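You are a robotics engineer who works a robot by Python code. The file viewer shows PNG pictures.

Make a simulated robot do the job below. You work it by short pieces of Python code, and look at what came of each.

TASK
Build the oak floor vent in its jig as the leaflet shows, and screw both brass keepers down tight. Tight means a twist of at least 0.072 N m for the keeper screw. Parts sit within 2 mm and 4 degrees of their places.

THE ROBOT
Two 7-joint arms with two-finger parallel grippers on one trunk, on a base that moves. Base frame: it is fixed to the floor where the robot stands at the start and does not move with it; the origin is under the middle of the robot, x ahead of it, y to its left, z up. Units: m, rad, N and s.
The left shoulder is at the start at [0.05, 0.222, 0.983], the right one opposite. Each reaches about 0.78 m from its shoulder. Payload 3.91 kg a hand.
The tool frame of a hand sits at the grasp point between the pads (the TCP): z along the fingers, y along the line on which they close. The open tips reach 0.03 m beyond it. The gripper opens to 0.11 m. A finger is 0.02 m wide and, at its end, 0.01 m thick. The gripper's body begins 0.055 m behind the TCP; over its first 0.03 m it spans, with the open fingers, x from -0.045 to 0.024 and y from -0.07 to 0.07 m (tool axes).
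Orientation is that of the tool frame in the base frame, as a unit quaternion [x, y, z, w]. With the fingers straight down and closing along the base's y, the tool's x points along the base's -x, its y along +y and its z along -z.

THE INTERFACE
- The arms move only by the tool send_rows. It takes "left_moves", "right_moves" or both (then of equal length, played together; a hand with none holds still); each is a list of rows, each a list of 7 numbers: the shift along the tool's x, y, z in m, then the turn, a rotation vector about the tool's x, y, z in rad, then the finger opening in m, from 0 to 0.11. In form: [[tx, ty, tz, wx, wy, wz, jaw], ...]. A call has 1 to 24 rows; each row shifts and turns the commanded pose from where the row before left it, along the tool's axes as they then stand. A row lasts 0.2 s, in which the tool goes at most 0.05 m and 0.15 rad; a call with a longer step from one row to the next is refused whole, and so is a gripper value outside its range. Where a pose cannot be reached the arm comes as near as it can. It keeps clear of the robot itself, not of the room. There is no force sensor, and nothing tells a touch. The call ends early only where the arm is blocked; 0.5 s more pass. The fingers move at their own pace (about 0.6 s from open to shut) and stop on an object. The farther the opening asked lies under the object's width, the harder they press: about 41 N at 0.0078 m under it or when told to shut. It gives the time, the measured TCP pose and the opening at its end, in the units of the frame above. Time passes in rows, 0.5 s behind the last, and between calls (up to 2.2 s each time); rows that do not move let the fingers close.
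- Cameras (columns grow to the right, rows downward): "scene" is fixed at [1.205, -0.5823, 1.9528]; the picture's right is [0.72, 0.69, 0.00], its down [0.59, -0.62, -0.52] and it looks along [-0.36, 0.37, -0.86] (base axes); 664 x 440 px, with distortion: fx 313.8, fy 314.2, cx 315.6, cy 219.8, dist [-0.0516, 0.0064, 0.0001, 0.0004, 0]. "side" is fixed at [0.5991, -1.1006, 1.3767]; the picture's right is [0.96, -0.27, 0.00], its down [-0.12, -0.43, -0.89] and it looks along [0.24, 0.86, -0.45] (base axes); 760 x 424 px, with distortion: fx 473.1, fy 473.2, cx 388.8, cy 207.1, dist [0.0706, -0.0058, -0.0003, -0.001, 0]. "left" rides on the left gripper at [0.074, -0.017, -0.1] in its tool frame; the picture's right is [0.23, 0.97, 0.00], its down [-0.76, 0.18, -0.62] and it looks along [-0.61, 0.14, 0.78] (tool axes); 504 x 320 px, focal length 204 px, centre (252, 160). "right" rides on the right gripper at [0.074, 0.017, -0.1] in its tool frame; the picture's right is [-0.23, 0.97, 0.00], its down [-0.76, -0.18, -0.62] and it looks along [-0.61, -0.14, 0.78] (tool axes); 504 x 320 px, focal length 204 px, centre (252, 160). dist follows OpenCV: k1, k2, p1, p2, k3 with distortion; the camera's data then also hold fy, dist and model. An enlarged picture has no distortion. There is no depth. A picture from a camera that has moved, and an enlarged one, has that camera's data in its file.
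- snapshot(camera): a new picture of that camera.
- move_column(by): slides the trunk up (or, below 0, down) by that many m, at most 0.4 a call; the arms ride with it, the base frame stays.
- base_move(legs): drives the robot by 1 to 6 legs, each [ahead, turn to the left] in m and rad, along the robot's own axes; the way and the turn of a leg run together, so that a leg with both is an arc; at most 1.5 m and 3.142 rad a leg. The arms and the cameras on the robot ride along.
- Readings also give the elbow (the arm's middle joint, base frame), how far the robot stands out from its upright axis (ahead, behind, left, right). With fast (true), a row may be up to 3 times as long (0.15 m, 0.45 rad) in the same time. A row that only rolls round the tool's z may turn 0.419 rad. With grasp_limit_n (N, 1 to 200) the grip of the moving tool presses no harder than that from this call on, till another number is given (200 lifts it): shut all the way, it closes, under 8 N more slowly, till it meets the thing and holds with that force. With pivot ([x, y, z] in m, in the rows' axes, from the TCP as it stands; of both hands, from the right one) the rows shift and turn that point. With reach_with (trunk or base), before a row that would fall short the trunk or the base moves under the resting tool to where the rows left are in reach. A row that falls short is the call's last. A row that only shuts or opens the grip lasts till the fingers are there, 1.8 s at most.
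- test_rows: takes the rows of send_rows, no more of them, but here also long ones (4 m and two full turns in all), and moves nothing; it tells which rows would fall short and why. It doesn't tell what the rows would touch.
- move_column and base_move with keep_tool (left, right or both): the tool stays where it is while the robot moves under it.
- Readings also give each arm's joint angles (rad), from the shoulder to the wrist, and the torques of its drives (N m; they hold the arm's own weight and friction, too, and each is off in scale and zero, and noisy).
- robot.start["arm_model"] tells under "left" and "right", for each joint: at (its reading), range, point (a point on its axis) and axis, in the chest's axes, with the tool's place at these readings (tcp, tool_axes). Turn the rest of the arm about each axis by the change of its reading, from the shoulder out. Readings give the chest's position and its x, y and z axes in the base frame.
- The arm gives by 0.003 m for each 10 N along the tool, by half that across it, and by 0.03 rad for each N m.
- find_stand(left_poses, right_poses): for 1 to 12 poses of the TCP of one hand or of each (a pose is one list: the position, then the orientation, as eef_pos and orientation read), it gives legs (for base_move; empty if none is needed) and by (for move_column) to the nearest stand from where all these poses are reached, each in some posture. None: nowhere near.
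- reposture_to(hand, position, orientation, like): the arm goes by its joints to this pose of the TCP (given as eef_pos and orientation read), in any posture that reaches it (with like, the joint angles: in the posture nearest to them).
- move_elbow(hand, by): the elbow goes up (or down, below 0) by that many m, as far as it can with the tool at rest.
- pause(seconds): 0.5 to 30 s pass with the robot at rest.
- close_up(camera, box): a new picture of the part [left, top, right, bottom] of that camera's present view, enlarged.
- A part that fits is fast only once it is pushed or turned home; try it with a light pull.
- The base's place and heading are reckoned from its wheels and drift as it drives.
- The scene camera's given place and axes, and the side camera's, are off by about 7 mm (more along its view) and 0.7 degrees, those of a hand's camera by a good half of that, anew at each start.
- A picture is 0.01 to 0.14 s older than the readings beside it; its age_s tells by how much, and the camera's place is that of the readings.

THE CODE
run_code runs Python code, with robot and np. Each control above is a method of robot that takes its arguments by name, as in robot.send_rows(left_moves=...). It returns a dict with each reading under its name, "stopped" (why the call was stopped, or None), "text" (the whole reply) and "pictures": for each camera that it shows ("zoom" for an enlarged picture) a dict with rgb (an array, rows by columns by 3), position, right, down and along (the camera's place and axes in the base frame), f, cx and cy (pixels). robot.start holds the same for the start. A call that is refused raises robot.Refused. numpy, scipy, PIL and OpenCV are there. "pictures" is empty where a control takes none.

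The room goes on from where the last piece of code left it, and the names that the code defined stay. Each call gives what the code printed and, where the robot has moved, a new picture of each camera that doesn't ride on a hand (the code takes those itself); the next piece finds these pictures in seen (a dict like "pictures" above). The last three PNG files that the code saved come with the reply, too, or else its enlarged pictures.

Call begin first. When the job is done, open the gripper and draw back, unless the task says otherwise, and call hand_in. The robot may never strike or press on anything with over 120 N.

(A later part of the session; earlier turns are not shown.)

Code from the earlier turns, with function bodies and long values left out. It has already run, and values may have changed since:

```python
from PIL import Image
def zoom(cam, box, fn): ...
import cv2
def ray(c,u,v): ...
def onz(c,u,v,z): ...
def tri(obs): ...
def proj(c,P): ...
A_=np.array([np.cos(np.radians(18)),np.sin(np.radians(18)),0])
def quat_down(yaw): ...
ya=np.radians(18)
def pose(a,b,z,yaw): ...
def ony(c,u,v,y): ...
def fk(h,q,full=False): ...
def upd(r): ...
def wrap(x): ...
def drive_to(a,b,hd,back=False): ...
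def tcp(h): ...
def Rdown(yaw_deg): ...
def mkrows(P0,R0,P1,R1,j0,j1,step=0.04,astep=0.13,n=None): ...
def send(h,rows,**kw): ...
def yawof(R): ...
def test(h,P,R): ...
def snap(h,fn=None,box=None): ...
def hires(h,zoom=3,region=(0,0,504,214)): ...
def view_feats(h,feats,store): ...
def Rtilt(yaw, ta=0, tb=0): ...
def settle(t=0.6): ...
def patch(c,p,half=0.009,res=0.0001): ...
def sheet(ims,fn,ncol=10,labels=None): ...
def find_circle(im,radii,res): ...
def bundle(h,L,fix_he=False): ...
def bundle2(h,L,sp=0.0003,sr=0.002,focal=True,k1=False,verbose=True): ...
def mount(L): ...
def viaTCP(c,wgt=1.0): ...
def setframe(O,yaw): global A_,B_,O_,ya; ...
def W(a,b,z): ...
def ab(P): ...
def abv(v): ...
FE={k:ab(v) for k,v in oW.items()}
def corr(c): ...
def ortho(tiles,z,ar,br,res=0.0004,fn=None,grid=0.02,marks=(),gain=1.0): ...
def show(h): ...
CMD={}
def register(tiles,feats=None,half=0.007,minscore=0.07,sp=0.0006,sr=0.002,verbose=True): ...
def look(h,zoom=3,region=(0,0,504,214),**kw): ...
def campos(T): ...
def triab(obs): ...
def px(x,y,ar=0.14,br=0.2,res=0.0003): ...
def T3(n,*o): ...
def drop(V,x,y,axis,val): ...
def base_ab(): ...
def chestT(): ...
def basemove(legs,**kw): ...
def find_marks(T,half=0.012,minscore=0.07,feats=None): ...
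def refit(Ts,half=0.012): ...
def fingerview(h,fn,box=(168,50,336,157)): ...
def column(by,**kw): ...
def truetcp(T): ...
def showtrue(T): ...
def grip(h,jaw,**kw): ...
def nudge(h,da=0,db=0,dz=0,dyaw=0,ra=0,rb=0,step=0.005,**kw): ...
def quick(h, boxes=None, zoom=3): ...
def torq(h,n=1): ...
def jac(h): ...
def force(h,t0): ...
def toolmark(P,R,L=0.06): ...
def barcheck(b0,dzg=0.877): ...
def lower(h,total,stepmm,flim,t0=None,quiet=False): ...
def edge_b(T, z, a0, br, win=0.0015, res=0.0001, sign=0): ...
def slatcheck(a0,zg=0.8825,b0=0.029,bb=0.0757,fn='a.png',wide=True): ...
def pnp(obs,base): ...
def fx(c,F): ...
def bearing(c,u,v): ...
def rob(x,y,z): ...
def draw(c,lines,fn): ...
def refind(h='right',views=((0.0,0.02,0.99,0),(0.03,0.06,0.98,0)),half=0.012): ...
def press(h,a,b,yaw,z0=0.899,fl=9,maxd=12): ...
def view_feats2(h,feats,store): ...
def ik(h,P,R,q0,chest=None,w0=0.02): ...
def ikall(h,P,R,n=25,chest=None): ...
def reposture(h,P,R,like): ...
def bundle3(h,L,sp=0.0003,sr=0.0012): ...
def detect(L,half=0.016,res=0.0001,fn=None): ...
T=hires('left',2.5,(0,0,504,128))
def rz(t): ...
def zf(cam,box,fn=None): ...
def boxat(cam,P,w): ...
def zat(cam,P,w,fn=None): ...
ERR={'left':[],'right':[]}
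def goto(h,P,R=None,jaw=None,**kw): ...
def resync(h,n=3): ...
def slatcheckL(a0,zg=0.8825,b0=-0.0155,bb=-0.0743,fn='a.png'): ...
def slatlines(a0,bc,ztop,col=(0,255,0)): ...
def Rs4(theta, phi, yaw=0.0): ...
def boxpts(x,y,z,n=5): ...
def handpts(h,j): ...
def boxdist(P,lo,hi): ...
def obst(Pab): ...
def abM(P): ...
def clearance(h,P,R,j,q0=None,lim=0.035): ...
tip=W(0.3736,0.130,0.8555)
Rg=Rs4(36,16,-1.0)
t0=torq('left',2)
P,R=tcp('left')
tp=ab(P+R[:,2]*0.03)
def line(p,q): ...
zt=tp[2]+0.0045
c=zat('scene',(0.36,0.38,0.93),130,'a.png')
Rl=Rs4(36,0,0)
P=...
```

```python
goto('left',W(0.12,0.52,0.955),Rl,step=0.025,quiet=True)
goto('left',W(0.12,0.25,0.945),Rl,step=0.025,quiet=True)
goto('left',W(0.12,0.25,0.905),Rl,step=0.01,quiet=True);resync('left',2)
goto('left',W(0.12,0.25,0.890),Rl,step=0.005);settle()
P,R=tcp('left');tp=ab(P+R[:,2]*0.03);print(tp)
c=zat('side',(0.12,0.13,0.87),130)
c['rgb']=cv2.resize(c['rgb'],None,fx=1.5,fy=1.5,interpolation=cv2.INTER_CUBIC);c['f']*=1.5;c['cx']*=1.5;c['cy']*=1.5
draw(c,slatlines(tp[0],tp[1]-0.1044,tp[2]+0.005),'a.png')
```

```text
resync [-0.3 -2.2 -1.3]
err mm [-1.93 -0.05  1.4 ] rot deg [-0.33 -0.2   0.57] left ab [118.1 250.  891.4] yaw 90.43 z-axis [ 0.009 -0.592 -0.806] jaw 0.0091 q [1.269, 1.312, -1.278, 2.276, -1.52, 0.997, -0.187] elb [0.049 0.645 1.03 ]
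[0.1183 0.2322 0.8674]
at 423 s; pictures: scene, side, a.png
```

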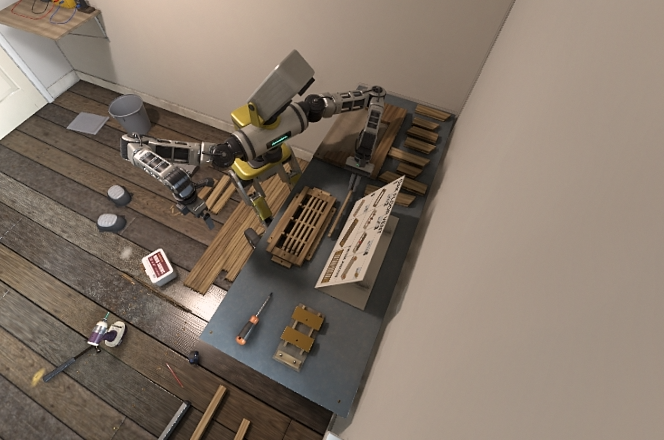

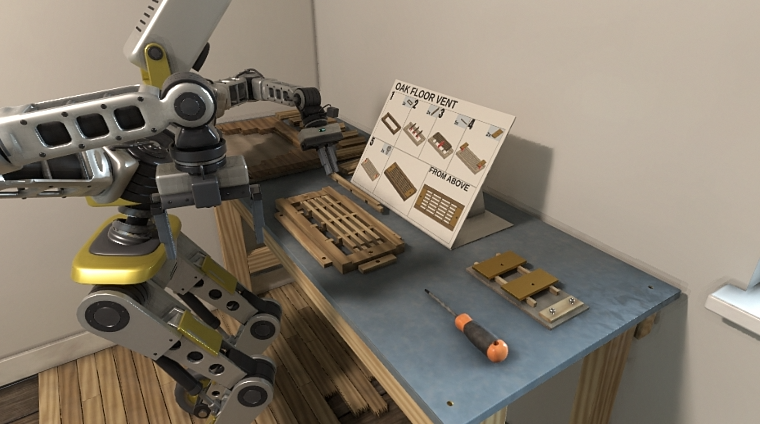

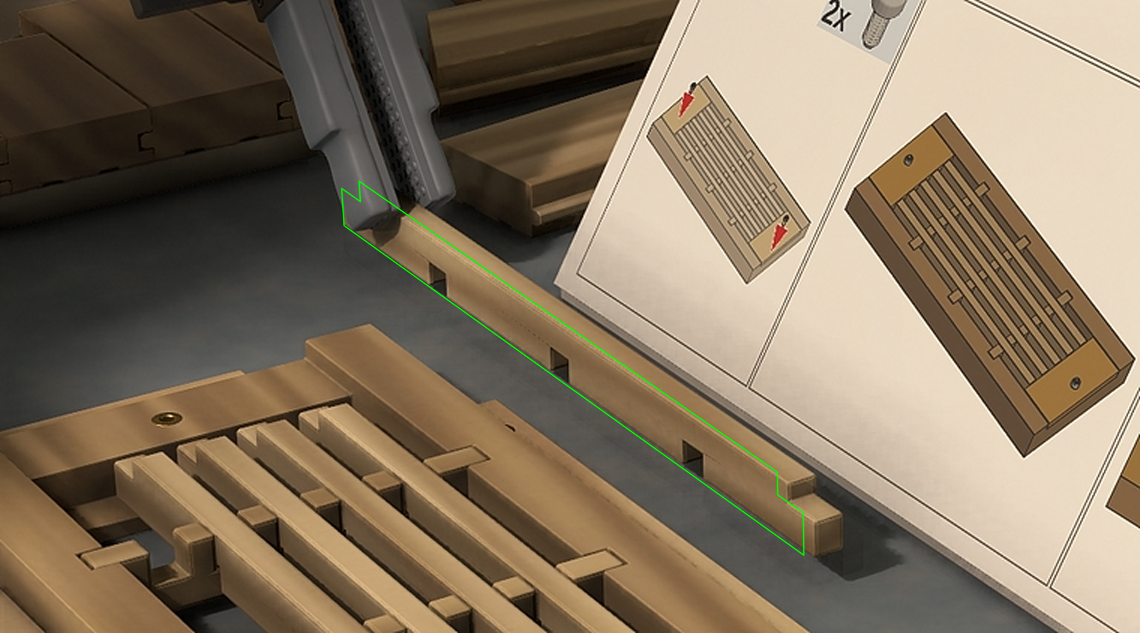

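```python
ok=lower('left',14,1.5,3.5);print(ok)
nudge('left',dz=0.7,quiet=True)
grip('left',0.014);grip('left',0.024)
P,R=CMD['left'];goto('left',P-R[:,2]*0.06,R,step=0.015,quiet=True)
goto('left',W(0.11,0.24,0.95),Rdown(90),quiet=True)
goto('left',W(0.12,0.112,0.94),Rdown(90.3),quiet=True)
goto('left',W(0.12,0.112,0.905),Rdown(90.3),step=0.015);settle()
V=hires('left',3,(84,0,420,160));P,R=showtrue(V)
o1=ortho(V,0.860,(0.09,0.15),(0.02,0.16),0.0002,'ret',gain=1.5,grid=0.01,marks=toolmark(P,R))
o2=ortho(V,0.840,(0.09,0.15),(0.02,0.16),0.0002,'ret',gain=1.5,grid=0.01)
Image.fromarray(np.vstack([o1,o2])).save('a.png');zat('side',(0.12,0.13,0.87),130,'b.png');
```

```text
cmd z 888.0 meas [119.9 250.1 887.3] F [-1.3  1.4  0.4]
cmd z 886.5 meas [120.8 249.6 886. ] F [ 0.3 -0.2 -0.4]
cmd z 885.0 meas [120.3 249.9 883.9] F [-0.4  1.   0.2]
cmd z 883.5 meas [118.9 249.6 882.6] F [-0.2 -0.6 -0.3]
cmd z 882.0 meas [118.5 249.4 881.3] F [ 0.1 -0.7 -0.6]
cmd z 880.5 meas [121.1 249.2 881.2] F [-0.4 -0.2 -0.2]
cmd z 879.0 meas [120.6 249.8 878.9] F [-1.   1.5  0. ]
cmd z 877.5 meas [120.6 249.7 878.5] F [-0.2 -1.3 -1.6]
cmd z 876.0 meas [120.6 249.7 878.4] F [ 0.3 -0.9 -7.3]
False
jaw 0.014
jaw 0.0238
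err mm [-0.1   0.29  0.7 ] rot deg [-0.16  0.03  0.04] left ab [119.9 112.3 905.7] yaw 90.34 z-axis [-0.    -0.003 -1.   ] jaw 0.0238 q [1.62, 0.417, -1.482, 1.667, -1.517, 1.674, 0.145] elb [0.139 0.398 1.065]
true tcp [119.41 112.32 904.86] tip [119.42 112.24 874.86] yaw 90.31 zaxis deg [ 0.01 -0.17]
at 435 s; pictures: scene, side, a.png, b.png
```

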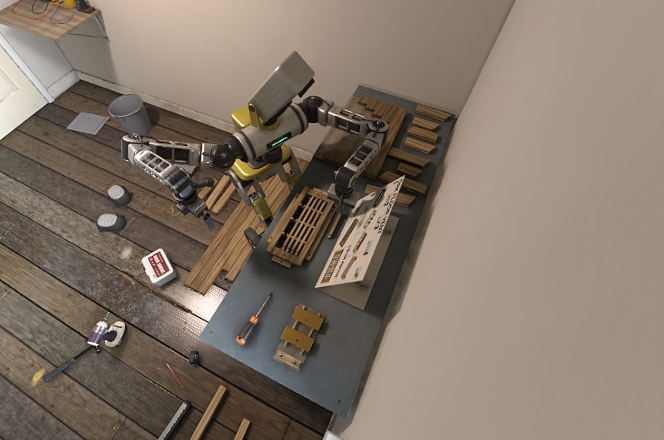

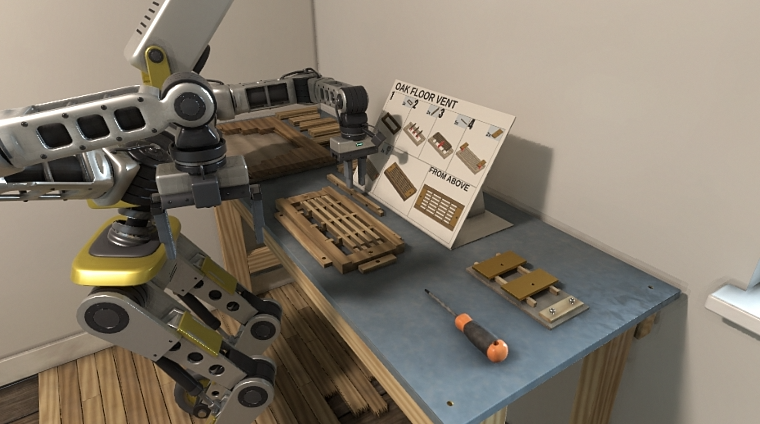

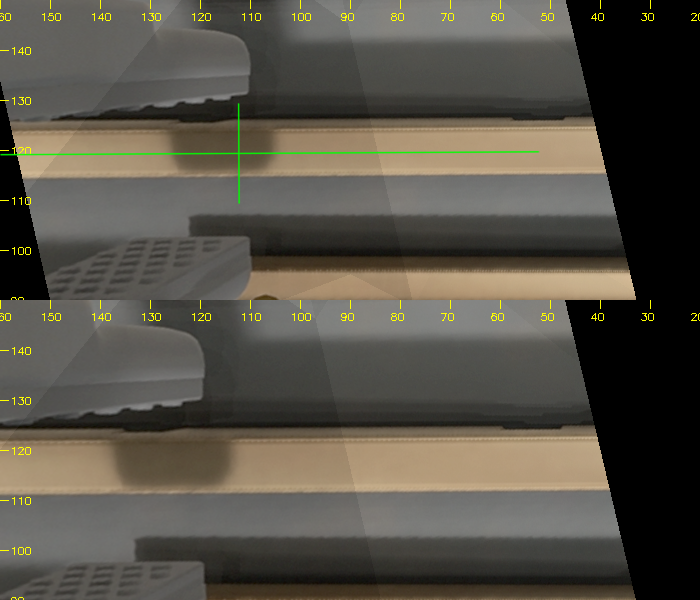

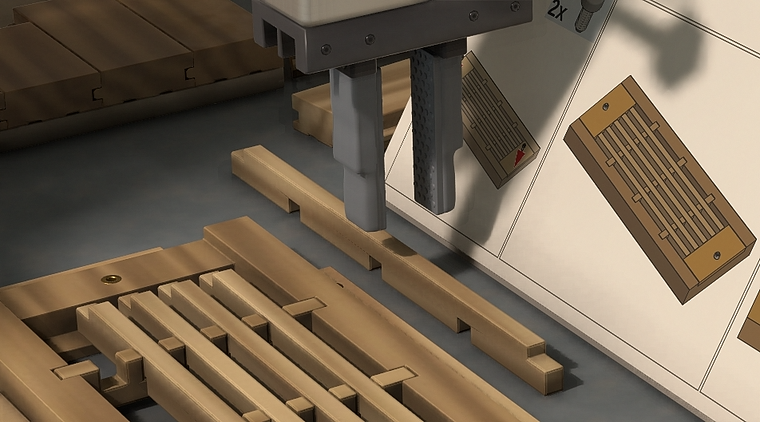

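```python
t0=torq('left')
goto('left',W(0.1202,0.112,0.883),Rdown(90.3),jaw=0.02,step=0.006);print(force('left',t0))
grip('left',0.0)
goto('left',W(0.1202,0.112,0.93),Rdown(90.3),step=0.012,quiet=True)
goto('left',W(-0.038,-0.0153,0.93),Rdown(89.9),quiet=True)
goto('left',W(-0.038,-0.0153,0.915),Rdown(89.9),step=0.008,quiet=True);resync('left',2)
goto('left',W(-0.038,-0.0153,0.909),Rdown(89.9),step=0.005);settle()
V=slatcheckL(-0.038)
```

```text
err mm [-0.64 -1.29  0.8 ] rot deg [-0.16  0.03  0.04] left ab [119.6 110.7 883.8] yaw 90.34 z-axis [-0.    -0.003 -1.   ] jaw 0.02 q [1.583, 0.421, -1.504, 1.677, -1.552, 1.639, 0.148] elb [0.142 0.4   1.049]
[-1.   0.2 -0.5]
jaw 0.0087
resync [ 0.1  1.  -1. ]
err mm [ 0.23 -1.33  1.4 ] rot deg [-0.16  0.03  0.44] left ab [-37.8 -16.6 910.4] yaw 90.34 z-axis [-0.    -0.003 -1.   ] jaw 0.0087 q [1.66, -0.138, -1.491, 1.456, -1.492, 1.648, 0.49] elb [0.078 0.246 1.074]
true tcp [-37.7  -16.57 910.01] tip [-37.7  -16.64 880.01] yaw 90.31 zaxis deg [ 0.   -0.13]
slat top 887.5 bottom 867.5 cam [-0.0179 -0.0854  1.0103]
slat -a top edge (np.float64(-41.99), np.float64(0.462), 0.038)  +a bottom edge (np.float64(-32.36), np.float64(0.288), 0.013)
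rail 0.0523 (np.float64(53.18), np.float64(-0.188), 0.029)
rail -0.0523 (np.float64(-52.21), np.float64(-0.05), 0.005)
rail -0.074 (np.float64(-73.56), np.float64(-0.251), 0.043)
at 442 s; pictures: scene, side, a.png
```

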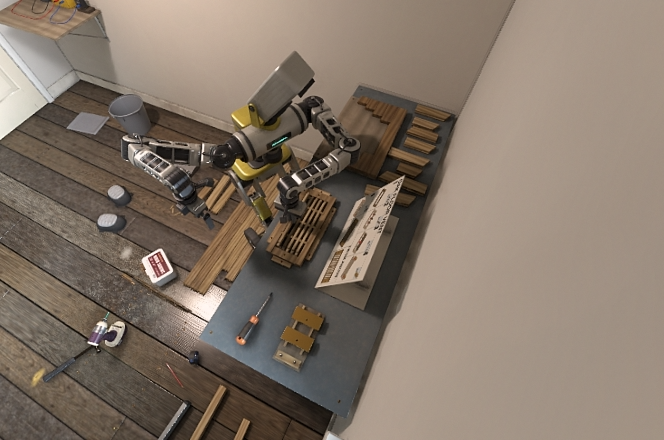

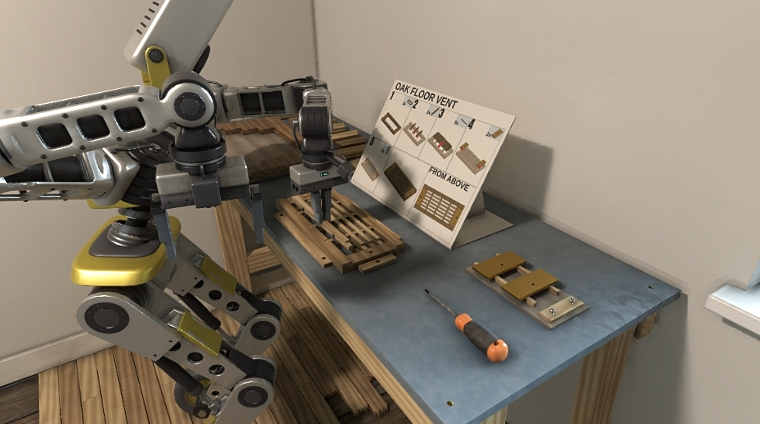

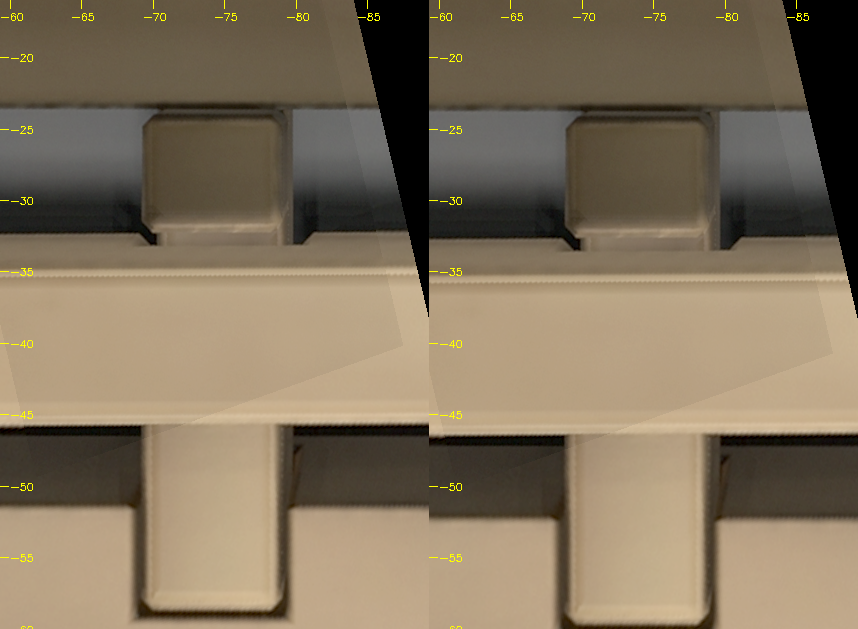

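```python
nudge('left',-0.3,1.2,2,-0.2,quiet=True);nudge('left',0,0,-3.5,0,quiet=True);settle()
V=slatcheckL(-0.038)
```

```text
true tcp [-38.18 -15.44 907.66] tip [-38.15 -15.54 877.66] yaw 89.84 zaxis deg [ 0.05 -0.2 ]
slat top 885.2 bottom 865.2 cam [-0.0191 -0.0843  1.008 ]
slat -a top edge (np.float64(-42.76), np.float64(-0.018), 0.018)  +a bottom edge (np.float64(-33.11), np.float64(-0.196), 0.015)
rail 0.0523 (np.float64(52.99), np.float64(-0.097), 0.029)
rail -0.0523 (np.float64(-52.15), np.float64(-0.038), 0.007)
rail -0.074 (np.float64(-73.45), np.float64(-0.148), 0.044)
at 444 s; pictures: scene, side, a.png
```

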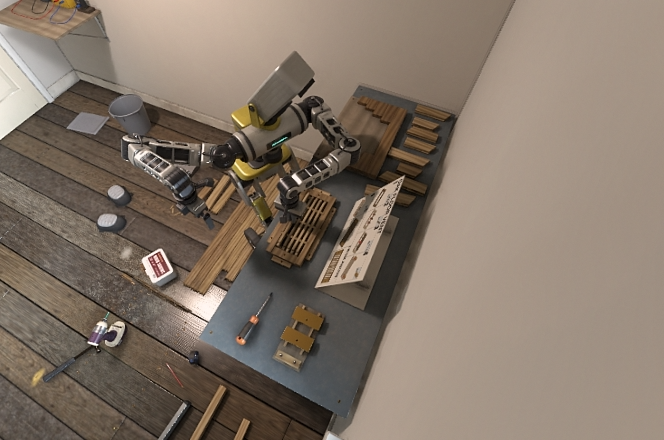

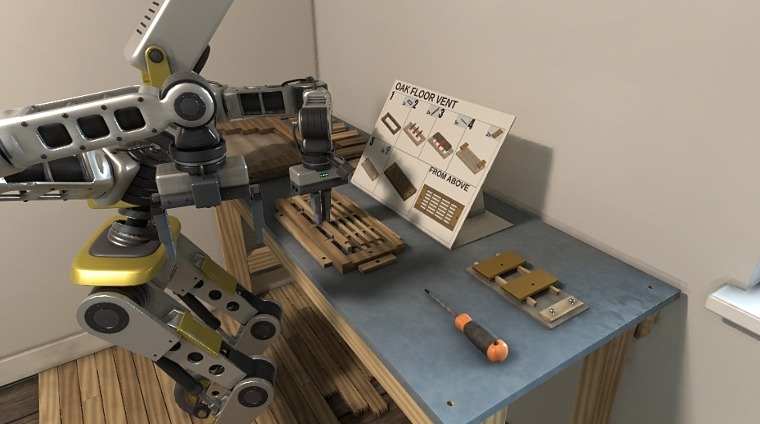

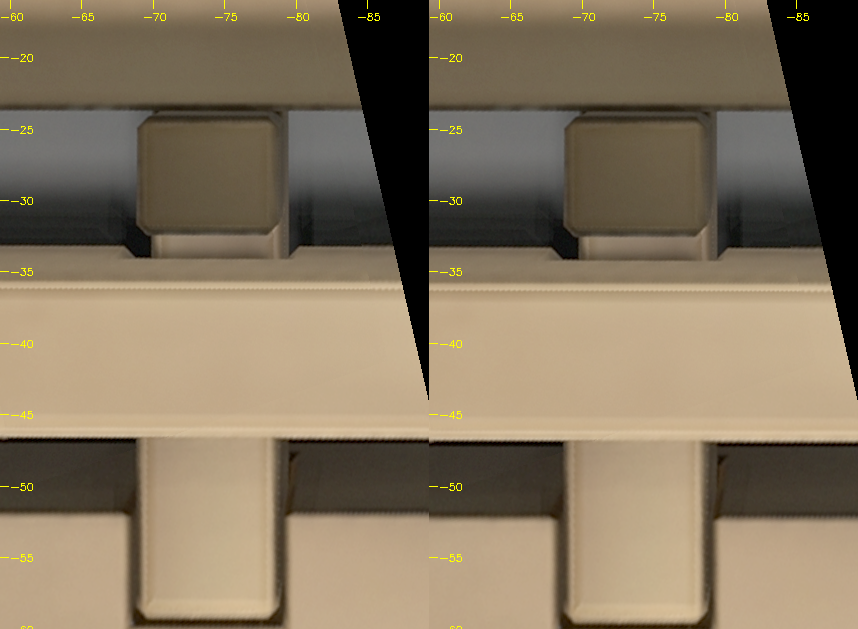

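```python
ok=lower('left',12.5,2,6);print(ok)
zat('side',(0,-0.06,0.87),140,'a.png')
if ok:
    grip('left',0.014)
    nudge('left',dz=15,quiet=True);settle()
    zat('side',(0,-0.06,0.87),140,'b.png')
```

```text
cmd z 905.0 meas [-37.5 -16.5 904.8] F [-0.1 -0.1 -1.1]
cmd z 903.0 meas [-39.  -15.2 905.3] F [-0.1 -0.  -1.2]
cmd z 901.0 meas [-37.4 -16.1 901.1] F [-0.1 -0.3 -1.5]
cmd z 899.0 meas [-38.2 -15.6 901.3] F [-0.4 -0.3 -1.2]
cmd z 897.0 meas [-37.8 -15.  899.2] F [-1.9 -0.3 -2.6]
cmd z 895.0 meas [-36.9 -15.2 896.3] F [-0.7 -1.1 -2.7]
True
jaw 0.0137
at 450 s; pictures: scene, side, a.png, b.png
```

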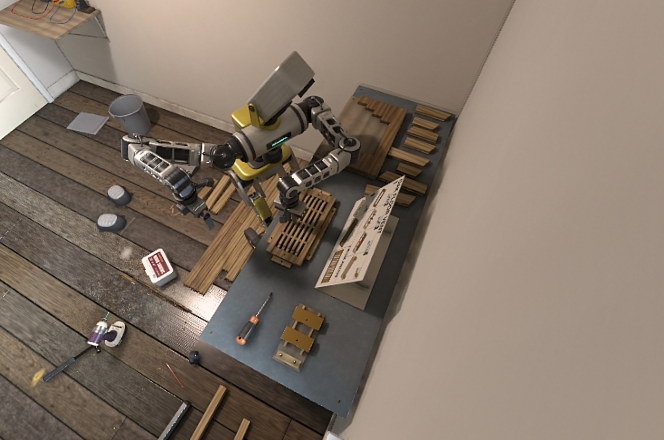

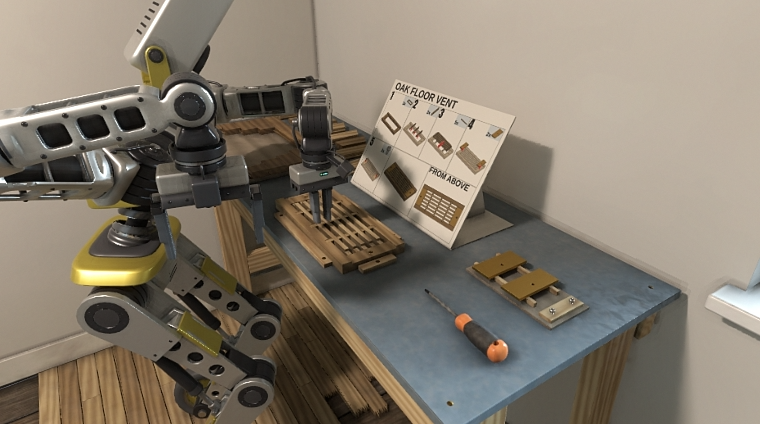

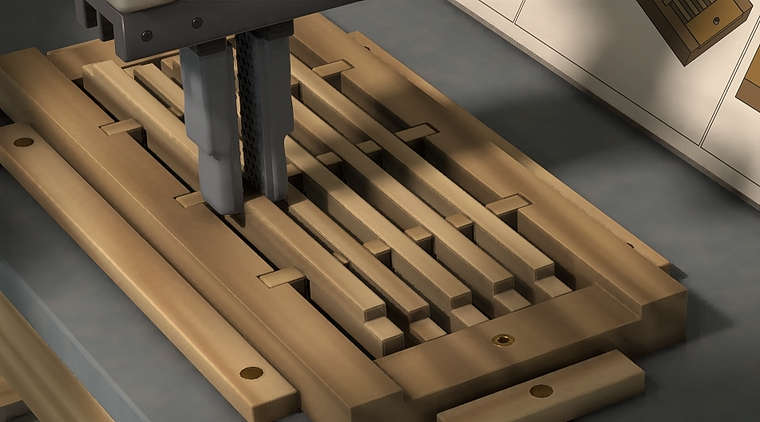

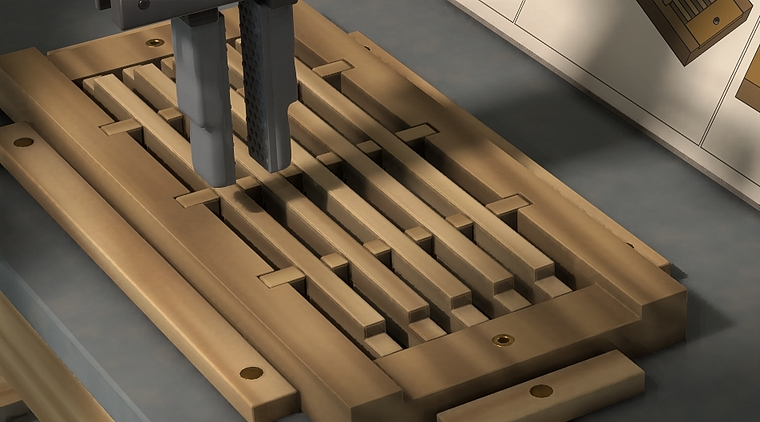

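```python
grip('left',0.0)
press('left',-0.038,0.035,90)
goto('left',W(-0.038,0.035,0.96),Rdown(90),quiet=True)
goto('left',W(-0.02,0.02,0.99),Rdown(0),jaw=0.11,quiet=True);settle()
V=look('left',3,(0,0,504,160),feats={k:v for k,v in FE.items() if k[0]=='p'})
print({k:((v-FE[k][:2])*1000).round(2) for k,v in find_marks(V).items()})
ortho(V,0.864,(-0.1,0.1),(-0.2,0.2),0.0003,'b.png',gain=1.3);
goto('left',W(0.04,0.33,1.02),Rdown(30))
```

```text
jaw 0.0
press -0.038 0.035 [(np.float64(898.5), -0.4), (np.float64(896.5), -0.2), (np.float64(895.6), -0.4), (np.float64(893.5), -0.2), (np.float64(893.5), -3.2), (np.float64(893.5), -5.8), (np.float64(893.5), -10.7)]
reg [('pFL', 0.105), ('pL', 0.111), ('pR', 0.103)] res [0.01 0.02 0.01] d [ 0.2   0.05 -0.49] [-0.03 -0.01  0.09]
{'insL': array([-0.21, -0.17]), 'insR': array([0.03, 0.05]), 'pFL': array([-0.  , -0.01]), 'pL': array([0.02, 0.02]), 'pR': array([-0.01, -0.  ])}
err mm [ 0.37 -3.96 -0.7 ] rot deg [-0.34 -0.03  0.34] left ab [  40.4  326.  1019.3] yaw 30.34 z-axis [ 0.001 -0.006 -1.   ] jaw 0.1097 q [1.941, 1.093, -1.281, 2.311, -1.007, 1.881, -0.819] elb [0.086 0.597 1.11 ]
at 464 s; pictures: scene, side, b.png
```

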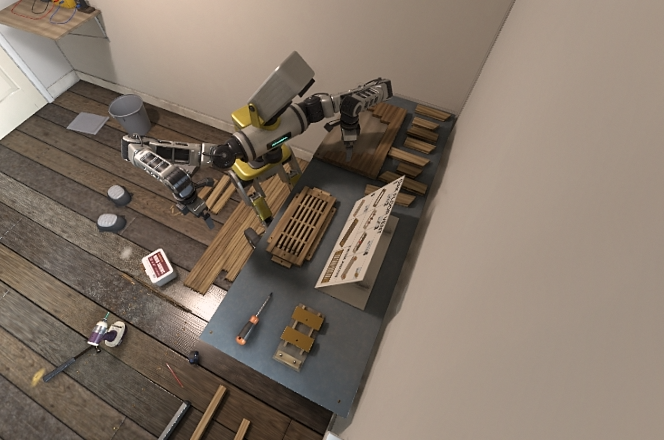

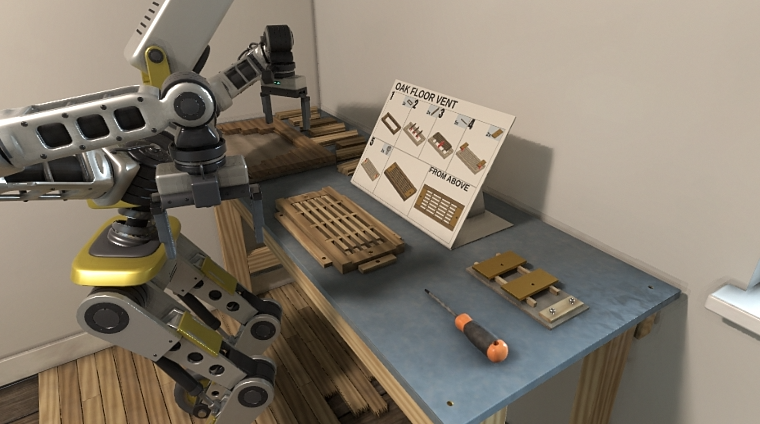

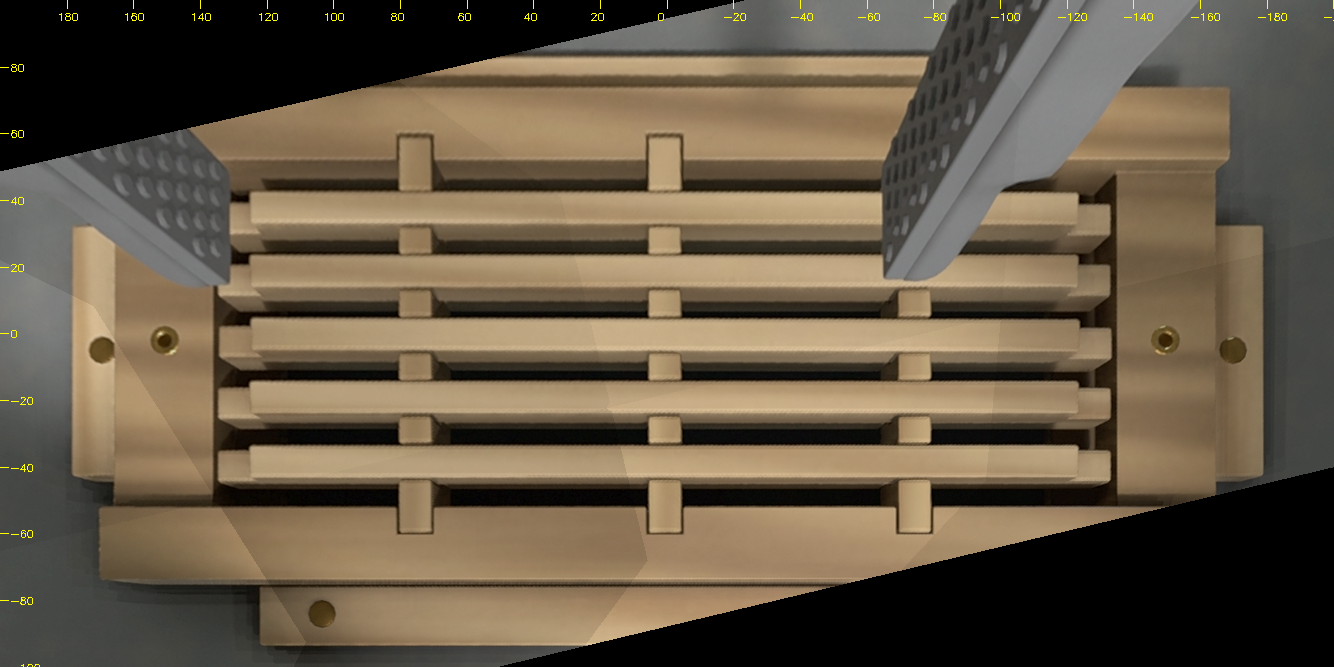

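```python
basemove([[-0.17,0]]);a_,b_,hd=base_ab()
basemove([[0,np.radians(-95-hd)]]);a_,b_,hd=base_ab()
basemove([[(-0.052-b_)/np.sin(np.radians(hd)),0]]);a_,b_,hd=base_ab()
basemove([[0,np.radians(12-hd)]]);a_,b_,hd=base_ab()
basemove([[0,np.radians(12-hd)],[(-0.36-a_)/np.cos(np.radians(12)),0]]);settle();show('right');show('left')
```

```text
base None (-0.4557, 0.3248, -26.08)
base None (-0.4506, 0.3292, -93.51)
base None (-0.478, -0.0529, -93.11)
base None (-0.4784, -0.0475, 6.7)
base None (-0.3592, -0.0261, 11.68)
right ab [ -74.4 -392.4 1029. ] yaw -65.00 z-axis [-0.003  0.003 -1.   ] jaw 0.1101 q [0.932, 2.204, -0.517, 2.208, -0.967, 1.735, -1.555] elb [-0.336 -0.499  1.16 ]
left ab [-134.5  239.5 1018.1] yaw 68.21 z-axis [ 0.001 -0.002 -1.   ] jaw 0.1097 q [1.937, 1.087, -1.281, 2.311, -1.009, 1.881, -0.815] elb [-0.264  0.479  1.111]
at 478 s; pictures: scene, side
```

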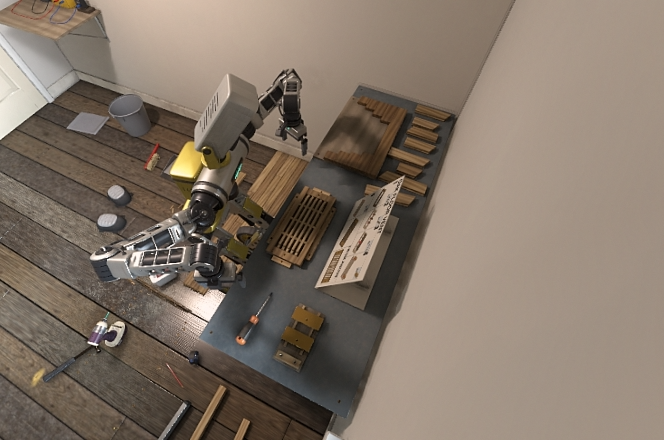

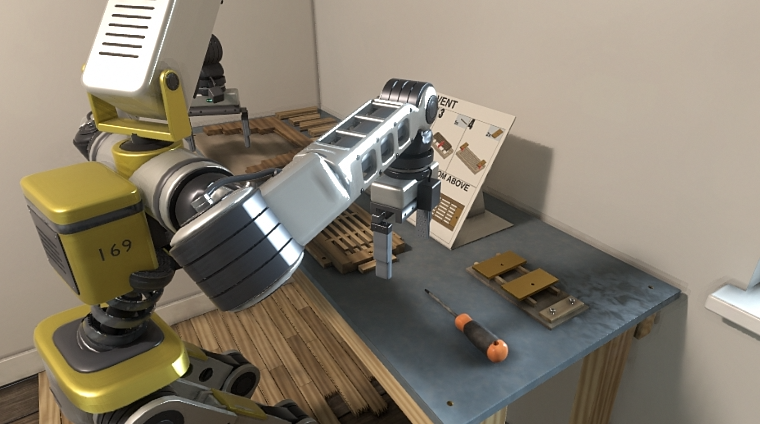

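```python
goto('right',W(0.03,-0.25,0.99),Rdown(-40),quiet=True)
goto('right',W(0.0,-0.02,0.99),Rdown(0));settle()
T=hires('right',2.5,(0,0,504,128))
ortho(T,0.858,(-0.1,0.12),(-0.22,0.22),0.0005,'a.png',gain=1.3,marks=[FE[k][:2] for k in FE])
print({k:((v-FE[k][:2])*1000).round(1) for k,v in find_marks(T,0.018).items()})
```

```text
Traceback (most recent call last):
  File "code93", line 2, in <module>
    goto('right',W(0.0,-0.02,0.99),Rdown(0));settle()
    ~~~~^^^^^^^^^^^^^^^^^^^^^^^^^^^^^^^^^^^^
  File "code72", line 5, in goto
    r=_goto1(h,P,R,jaw,**kw);ERR[h].append(tcp(h)[0]-CMD[h][0]);return r
  File "code22", line 9, in goto
    if 'every row' not in t: raise RuntimeError(t)
                             ^^^^^^^^^^^^^^^^^^^^^
RuntimeError: right hand would fall short: row 6 (row 6: joint 2 at its end (1 is at the shoulder); short by 0.026 m and 0.07 rad; another posture of the arm reaches the last pose; with reach_with the robot looks for a place from which the rows are in reach)
at 479 s; pictures: scene, side
```

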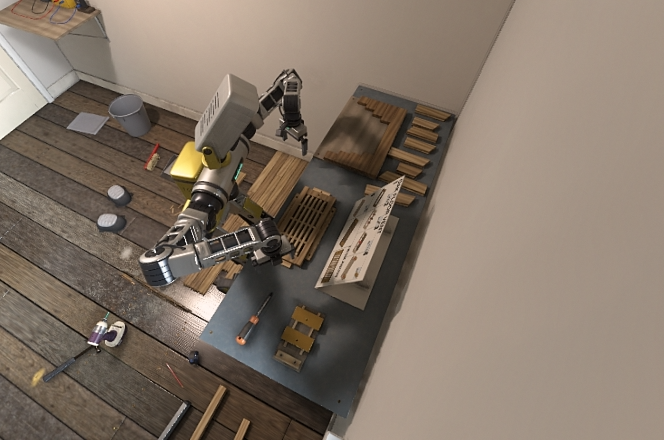

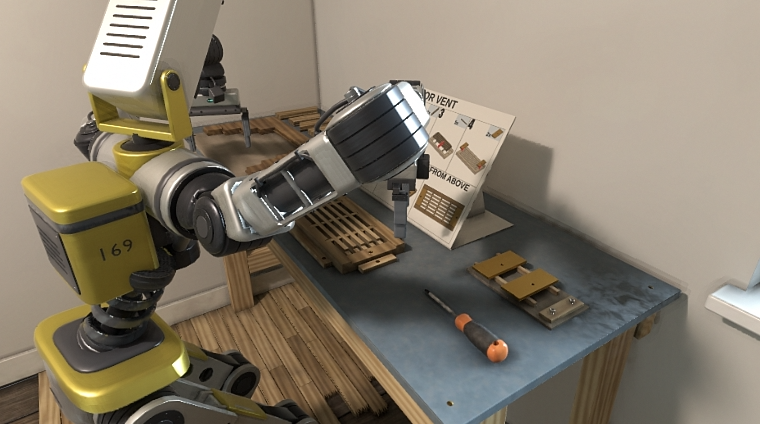

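```python
show('right')
reposture('right',W(0.03,-0.17,1.02),Rdown(-40),[2.1,1.0,-1.7,2.1,-1.1,1.8,-1.3])
goto('right',W(0.0,-0.02,0.99),Rdown(0));settle()
T=hires('right',2.5,(0,0,504,128))
ortho(T,0.858,(-0.1,0.12),(-0.22,0.22),0.0005,'a.png',gain=1.3,marks=[FE[k][:2] for k in FE])
print({k:((v-FE[k][:2])*1000).round(1) for k,v in find_marks(T,0.018).items()})
```

```text
right ab [  28.9 -249.8  992.3] yaw -40.07 z-axis [-0.002 -0.003 -1.   ] jaw 0.1101 q [-0.175, 2.182, 0.4, 2.122, -0.965, 1.407, -1.56] elb [-0.165 -0.46   1.218]
ik [ 2.15  0.98 -1.67  2.04 -1.11  1.76 -1.15] 2.0394092126847485e-06 1.570045293919322e-05
None
right ab [  29.8 -169.8 1020.6] yaw -39.93 z-axis [-0.003 -0.001 -1.   ] jaw 0.1101 q [2.073, 0.984, -1.581, 2.042, -1.127, 1.801, -1.131] elb [-0.057 -0.436  1.136]
err mm [-0.84  0.57 -1.6 ] rot deg [-0.17 -0.32  0.03] right ab [ -0.8 -19.4 988.4] yaw 0.03 z-axis [ 0.006 -0.003 -1.   ] jaw 0.1101 q [1.958, 0.494, -1.546, 1.943, -1.182, 1.641, -1.471] elb [ 0.009 -0.307  1.153]
{'pFR': array([ 13.1, -13.4]), 'pR': array([15.8,  4. ])}
at 486 s; pictures: scene, side, a.png
```

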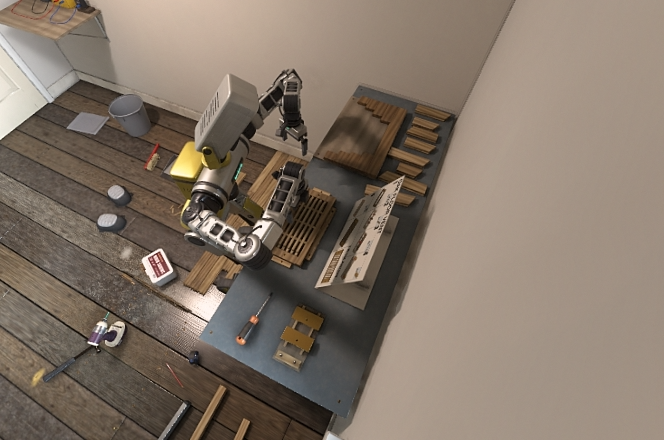

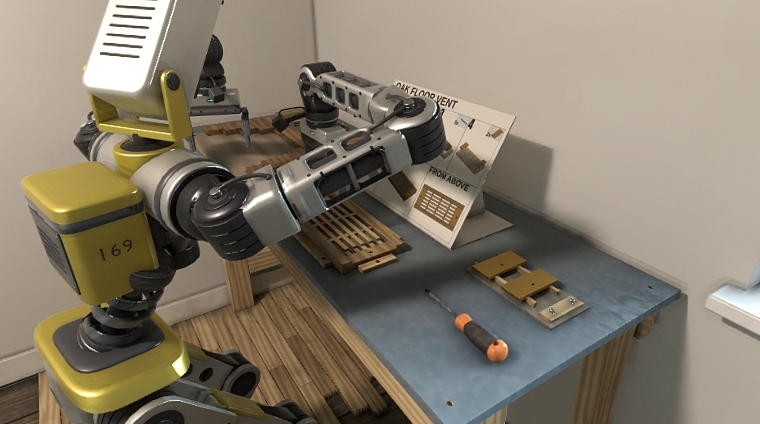

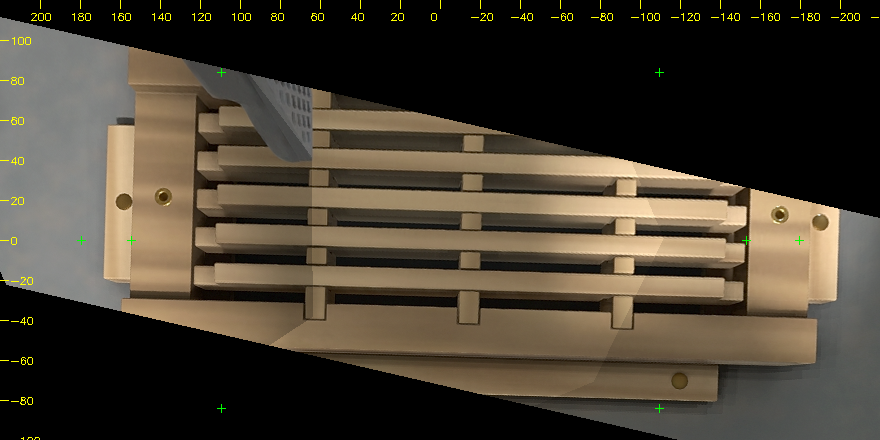

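```python
setframe(W(0.0172,-0.0163,0),ya-np.radians(1.67))
Ts=refind('right',((-0.01,0.0,0.99,0),(-0.01,-0.05,0.98,0)),0.006)
goto('right',W(0.08,-0.3,0.99),Rdown(-20),quiet=True)
goto('right',W(0.17,-0.40,0.96),Rdown(-20));settle()
K=hires('right',3,(0,0,504,200));print(campos(K))
ortho(K,0.861,(0.11,0.26),(-0.50,-0.29),0.0002,'a.png',gain=1.2,grid=0.01);
```

```text
{'insL': array([0.3, 0.7]), 'insR': array([-0.1,  0.9]), 'pFR': array([0.1, 0.9]), 'pL': array([0.5, 0.6]), 'pR': array([0. , 0.7])}
{'insL': array([0.2, 1.7]), 'insR': array([-0.4,  0.7]), 'pFR': array([-0.5,  0.9]), 'pL': array([0.2, 2.5]), 'pR': array([-0.4,  0.5])}
shift mm [0.0321 0.858 ] deg -0.08879840802879868
right ab [-11.  -51.8 981.2] yaw 0.16 z-axis [ 0.006 -0.001 -1.   ] jaw 0.1101 q [1.955, 0.663, -1.562, 2.051, -1.194, 1.649, -1.508] elb [-0.013 -0.335  1.14 ]
(-0.3761, -0.0223, 13.44)
err mm [-2.42 -0.15 -1.2 ] rot deg [0.07 0.22 0.27] right ab [ 167.6 -400.1  958.8] yaw -19.73 z-axis [-0.004  0.001 -1.   ] jaw 0.1101 q [1.843, 1.25, -1.606, 1.339, -1.536, 1.812, -2.47] elb [-0.101 -0.471  1.078]
[ 0.1038 -0.3568  1.0617]
at 492 s; pictures: scene, side, a.png
```

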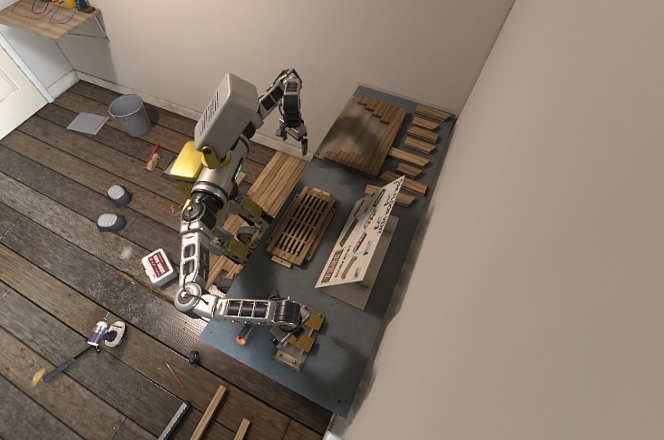

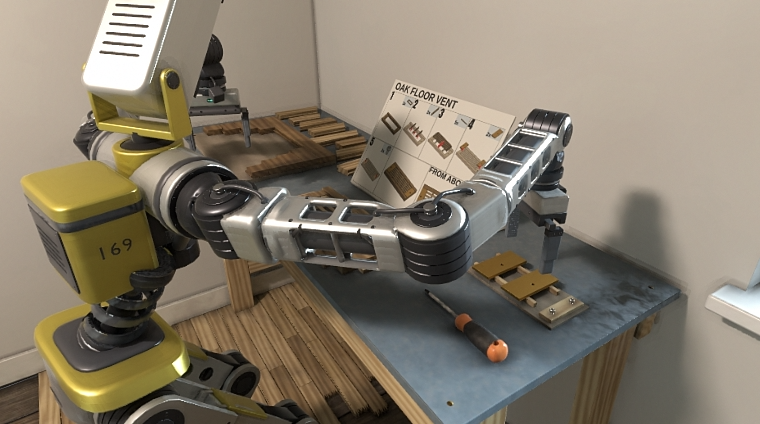

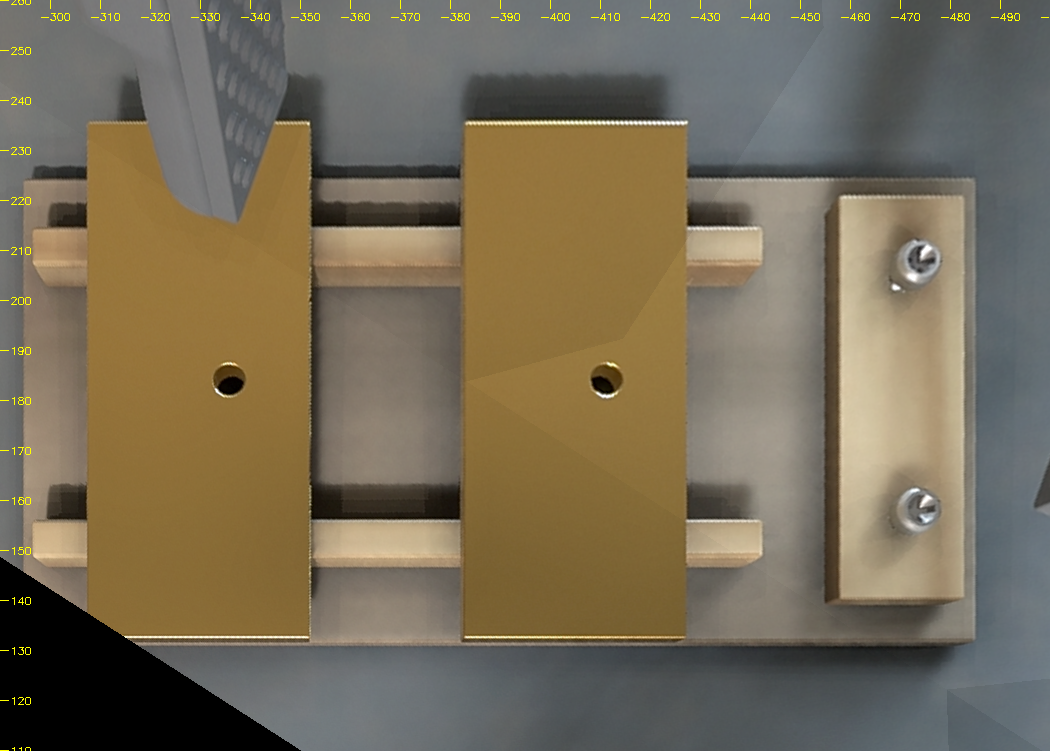

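```python
goto('right',W(0.17,-0.41,0.96),Rdown(-160));settle()
K2=hires('right',3,(0,0,504,200));print(campos(K2))
ortho(K2,0.861,(0.11,0.26),(-0.50,-0.29),0.0002,'a.png',gain=1.2,grid=0.01);
goto('right',W(0.18,-0.40,0.95),Rdown(-270));settle()
K3=hires('right',3,(0,0,504,200));print(campos(K3))
ortho(K3,0.861,(0.11,0.26),(-0.50,-0.29),0.0002,'b.png',gain=1.2,grid=0.01);
zat('side',(0.185,-0.47,0.86),60,'c.png');
```

```text
err mm [-0.48  0.02 -0.8 ] rot deg [ 0.   0.  -0.1] right ab [ 169.5 -410.   959.2] yaw -160.10 z-axis [ 0.  0. -1.] jaw 0.1101 q [1.887, 1.248, -1.656, 1.307, -1.531, 1.805, -0.052] elb [-0.105 -0.47   1.081]
[ 0.2466 -0.4029  1.0623]
err mm [-0.28  0.13 -1.2 ] rot deg [-0.18 -0.14 -0.29] right ab [ 179.7 -399.9  948.8] yaw 89.71 z-axis [ 0.002 -0.003 -1.   ] jaw 0.1101 q [1.819, 1.223, -1.62, 1.295, -1.541, 1.77, 1.881] elb [-0.094 -0.466  1.082]
[ 0.1604 -0.475   1.0525]
at 501 s; pictures: scene, side, a.png, b.png, c.png
```

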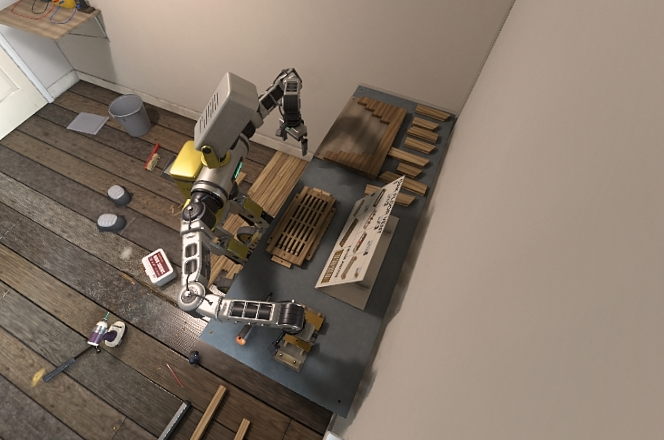

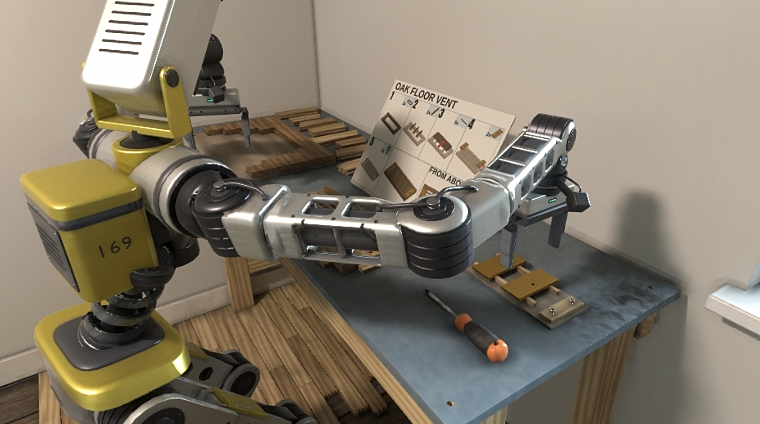

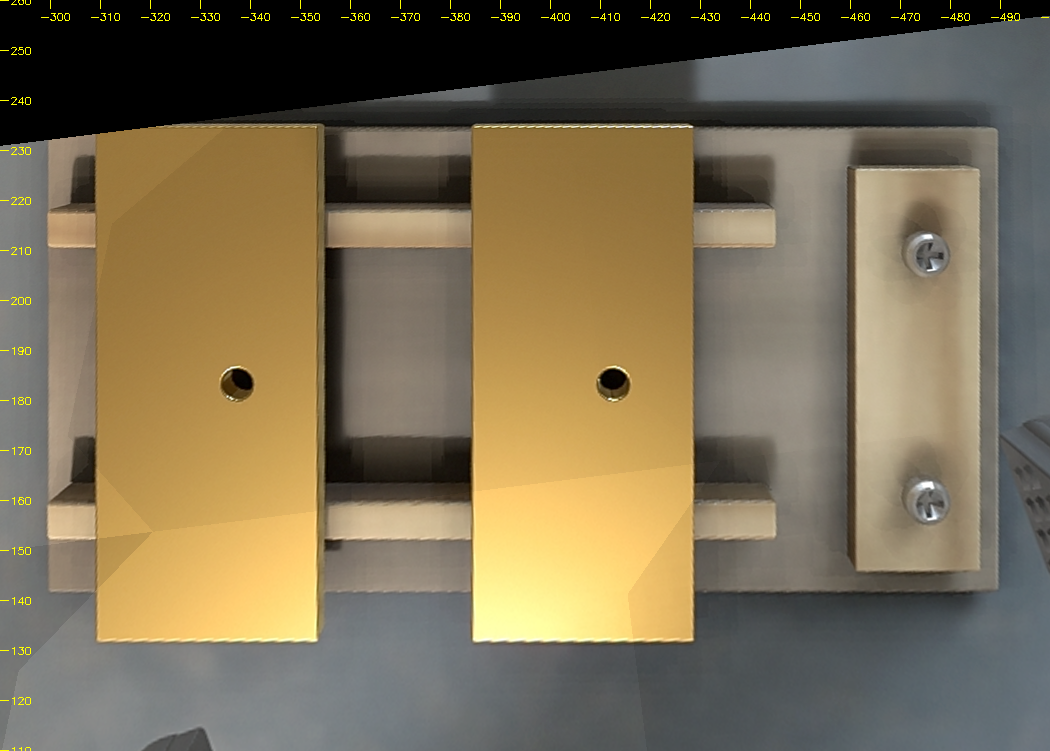

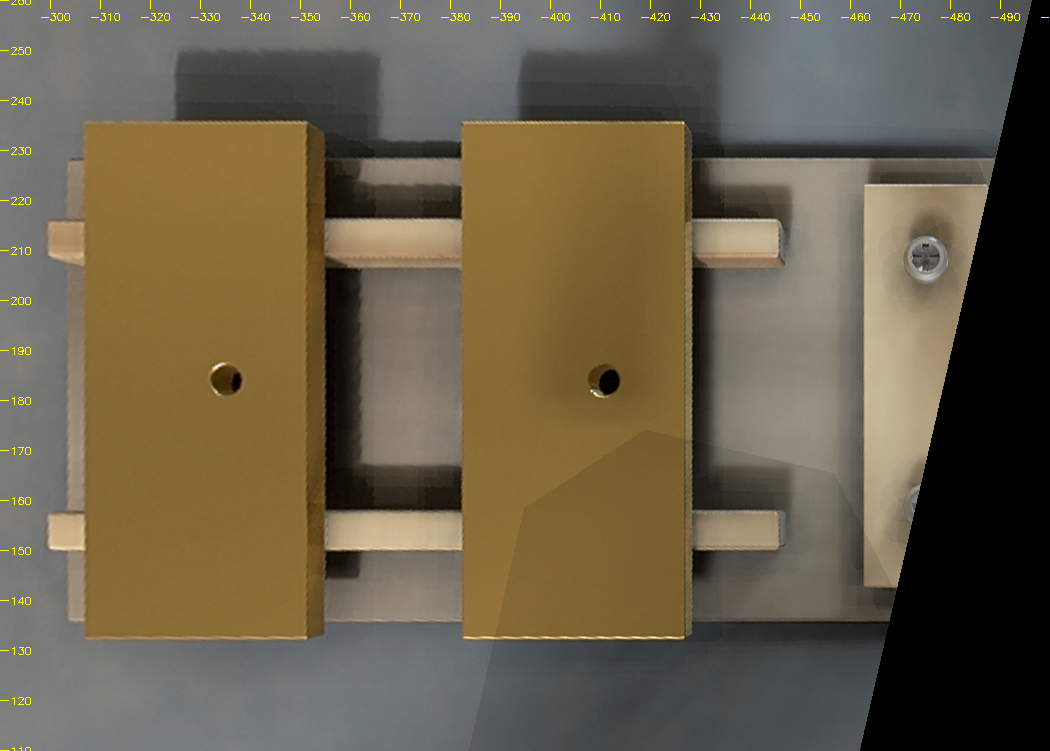

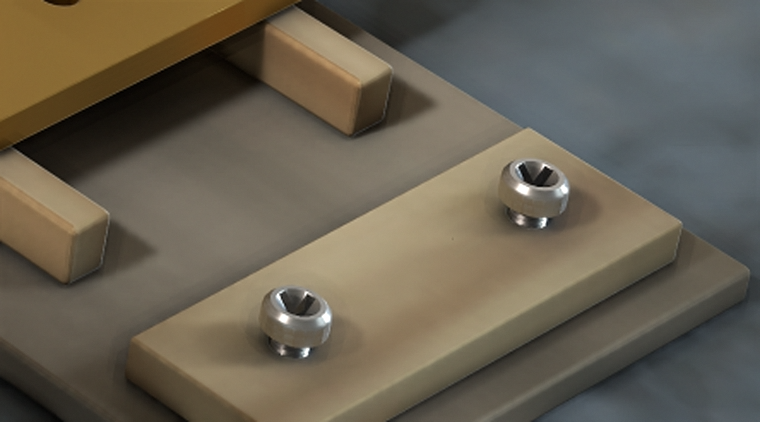

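```python
def touch(h,maxd=8,stepmm=0.7,fl=6):
    # lowers until contact; returns the commanded z at which contact begins
    nudge(h,dz=-0.7,quiet=True);t0=torq(h,3);L=[]
    for i in range(int(maxd/stepmm)):
        nudge(h,dz=-stepmm,quiet=True);F=force(h,t0);L.append((CMD[h][0][2],tcp(h)[0][2],-F[2]))
        if -F[2]>fl:break
    L=np.array(L);print((L*[1000,1000,1]).round(1).tolist())
    k=L[:,2]>2.5
    if not k.any(): return None
    return float(np.mean(L[k,0]+L[k,2]/3300))
goto('right',W(0.184,-0.335,0.95),Rdown(-180),jaw=0.0,quiet=True)
goto('right',W(0.184,-0.325,0.91),Rdown(-180),step=0.015,quiet=True);resync('right',3)
goto('right',W(0.184,-0.325,0.897),Rdown(-180),step=0.005)
zc=touch('right');print(zc)
goto('right',W(0.184,-0.330,0.905),Rdown(-180),step=0.005,quiet=True);grip('right',0.056);settle()
V=hires('right',3,(84,0,420,160));P,R=showtrue(V)
ortho(V,0.8615,(0.15,0.25),(-0.38,-0.28),0.00015,'a.png',gain=1.2,grid=0.01,marks=toolmark(P,R));
```

```text
resync [ 0.2 -0.5 -0.3]
err mm [-1.03  0.84 -0.9 ] rot deg [-0.15 -0.21 -0.08] right ab [ 183.  -324.2  896.1] yaw 179.92 z-axis [ 0.004 -0.003 -1.   ] jaw 0.0 q [1.693, 1.145, -1.625, 1.436, -1.532, 1.634, 0.527] elb [-0.074 -0.45   1.068]
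[[895.6, 895.5, 0.9], [894.9, 895.5, 0.0], [894.2, 894.2, 0.4], [893.5, 892.8, -0.9], [892.8, 891.5, 0.5], [892.1, 891.2, 2.5], [891.4, 891.2, 2.3], [890.7, 891.2, 6.1]]
0.8925484848484846
jaw 0.0555
true tcp [ 184.75 -329.08  904.28] tip [ 184.89 -329.12  874.28] yaw 179.85 zaxis deg [ 0.27 -0.08]
at 514 s; pictures: scene, side, a.png
```

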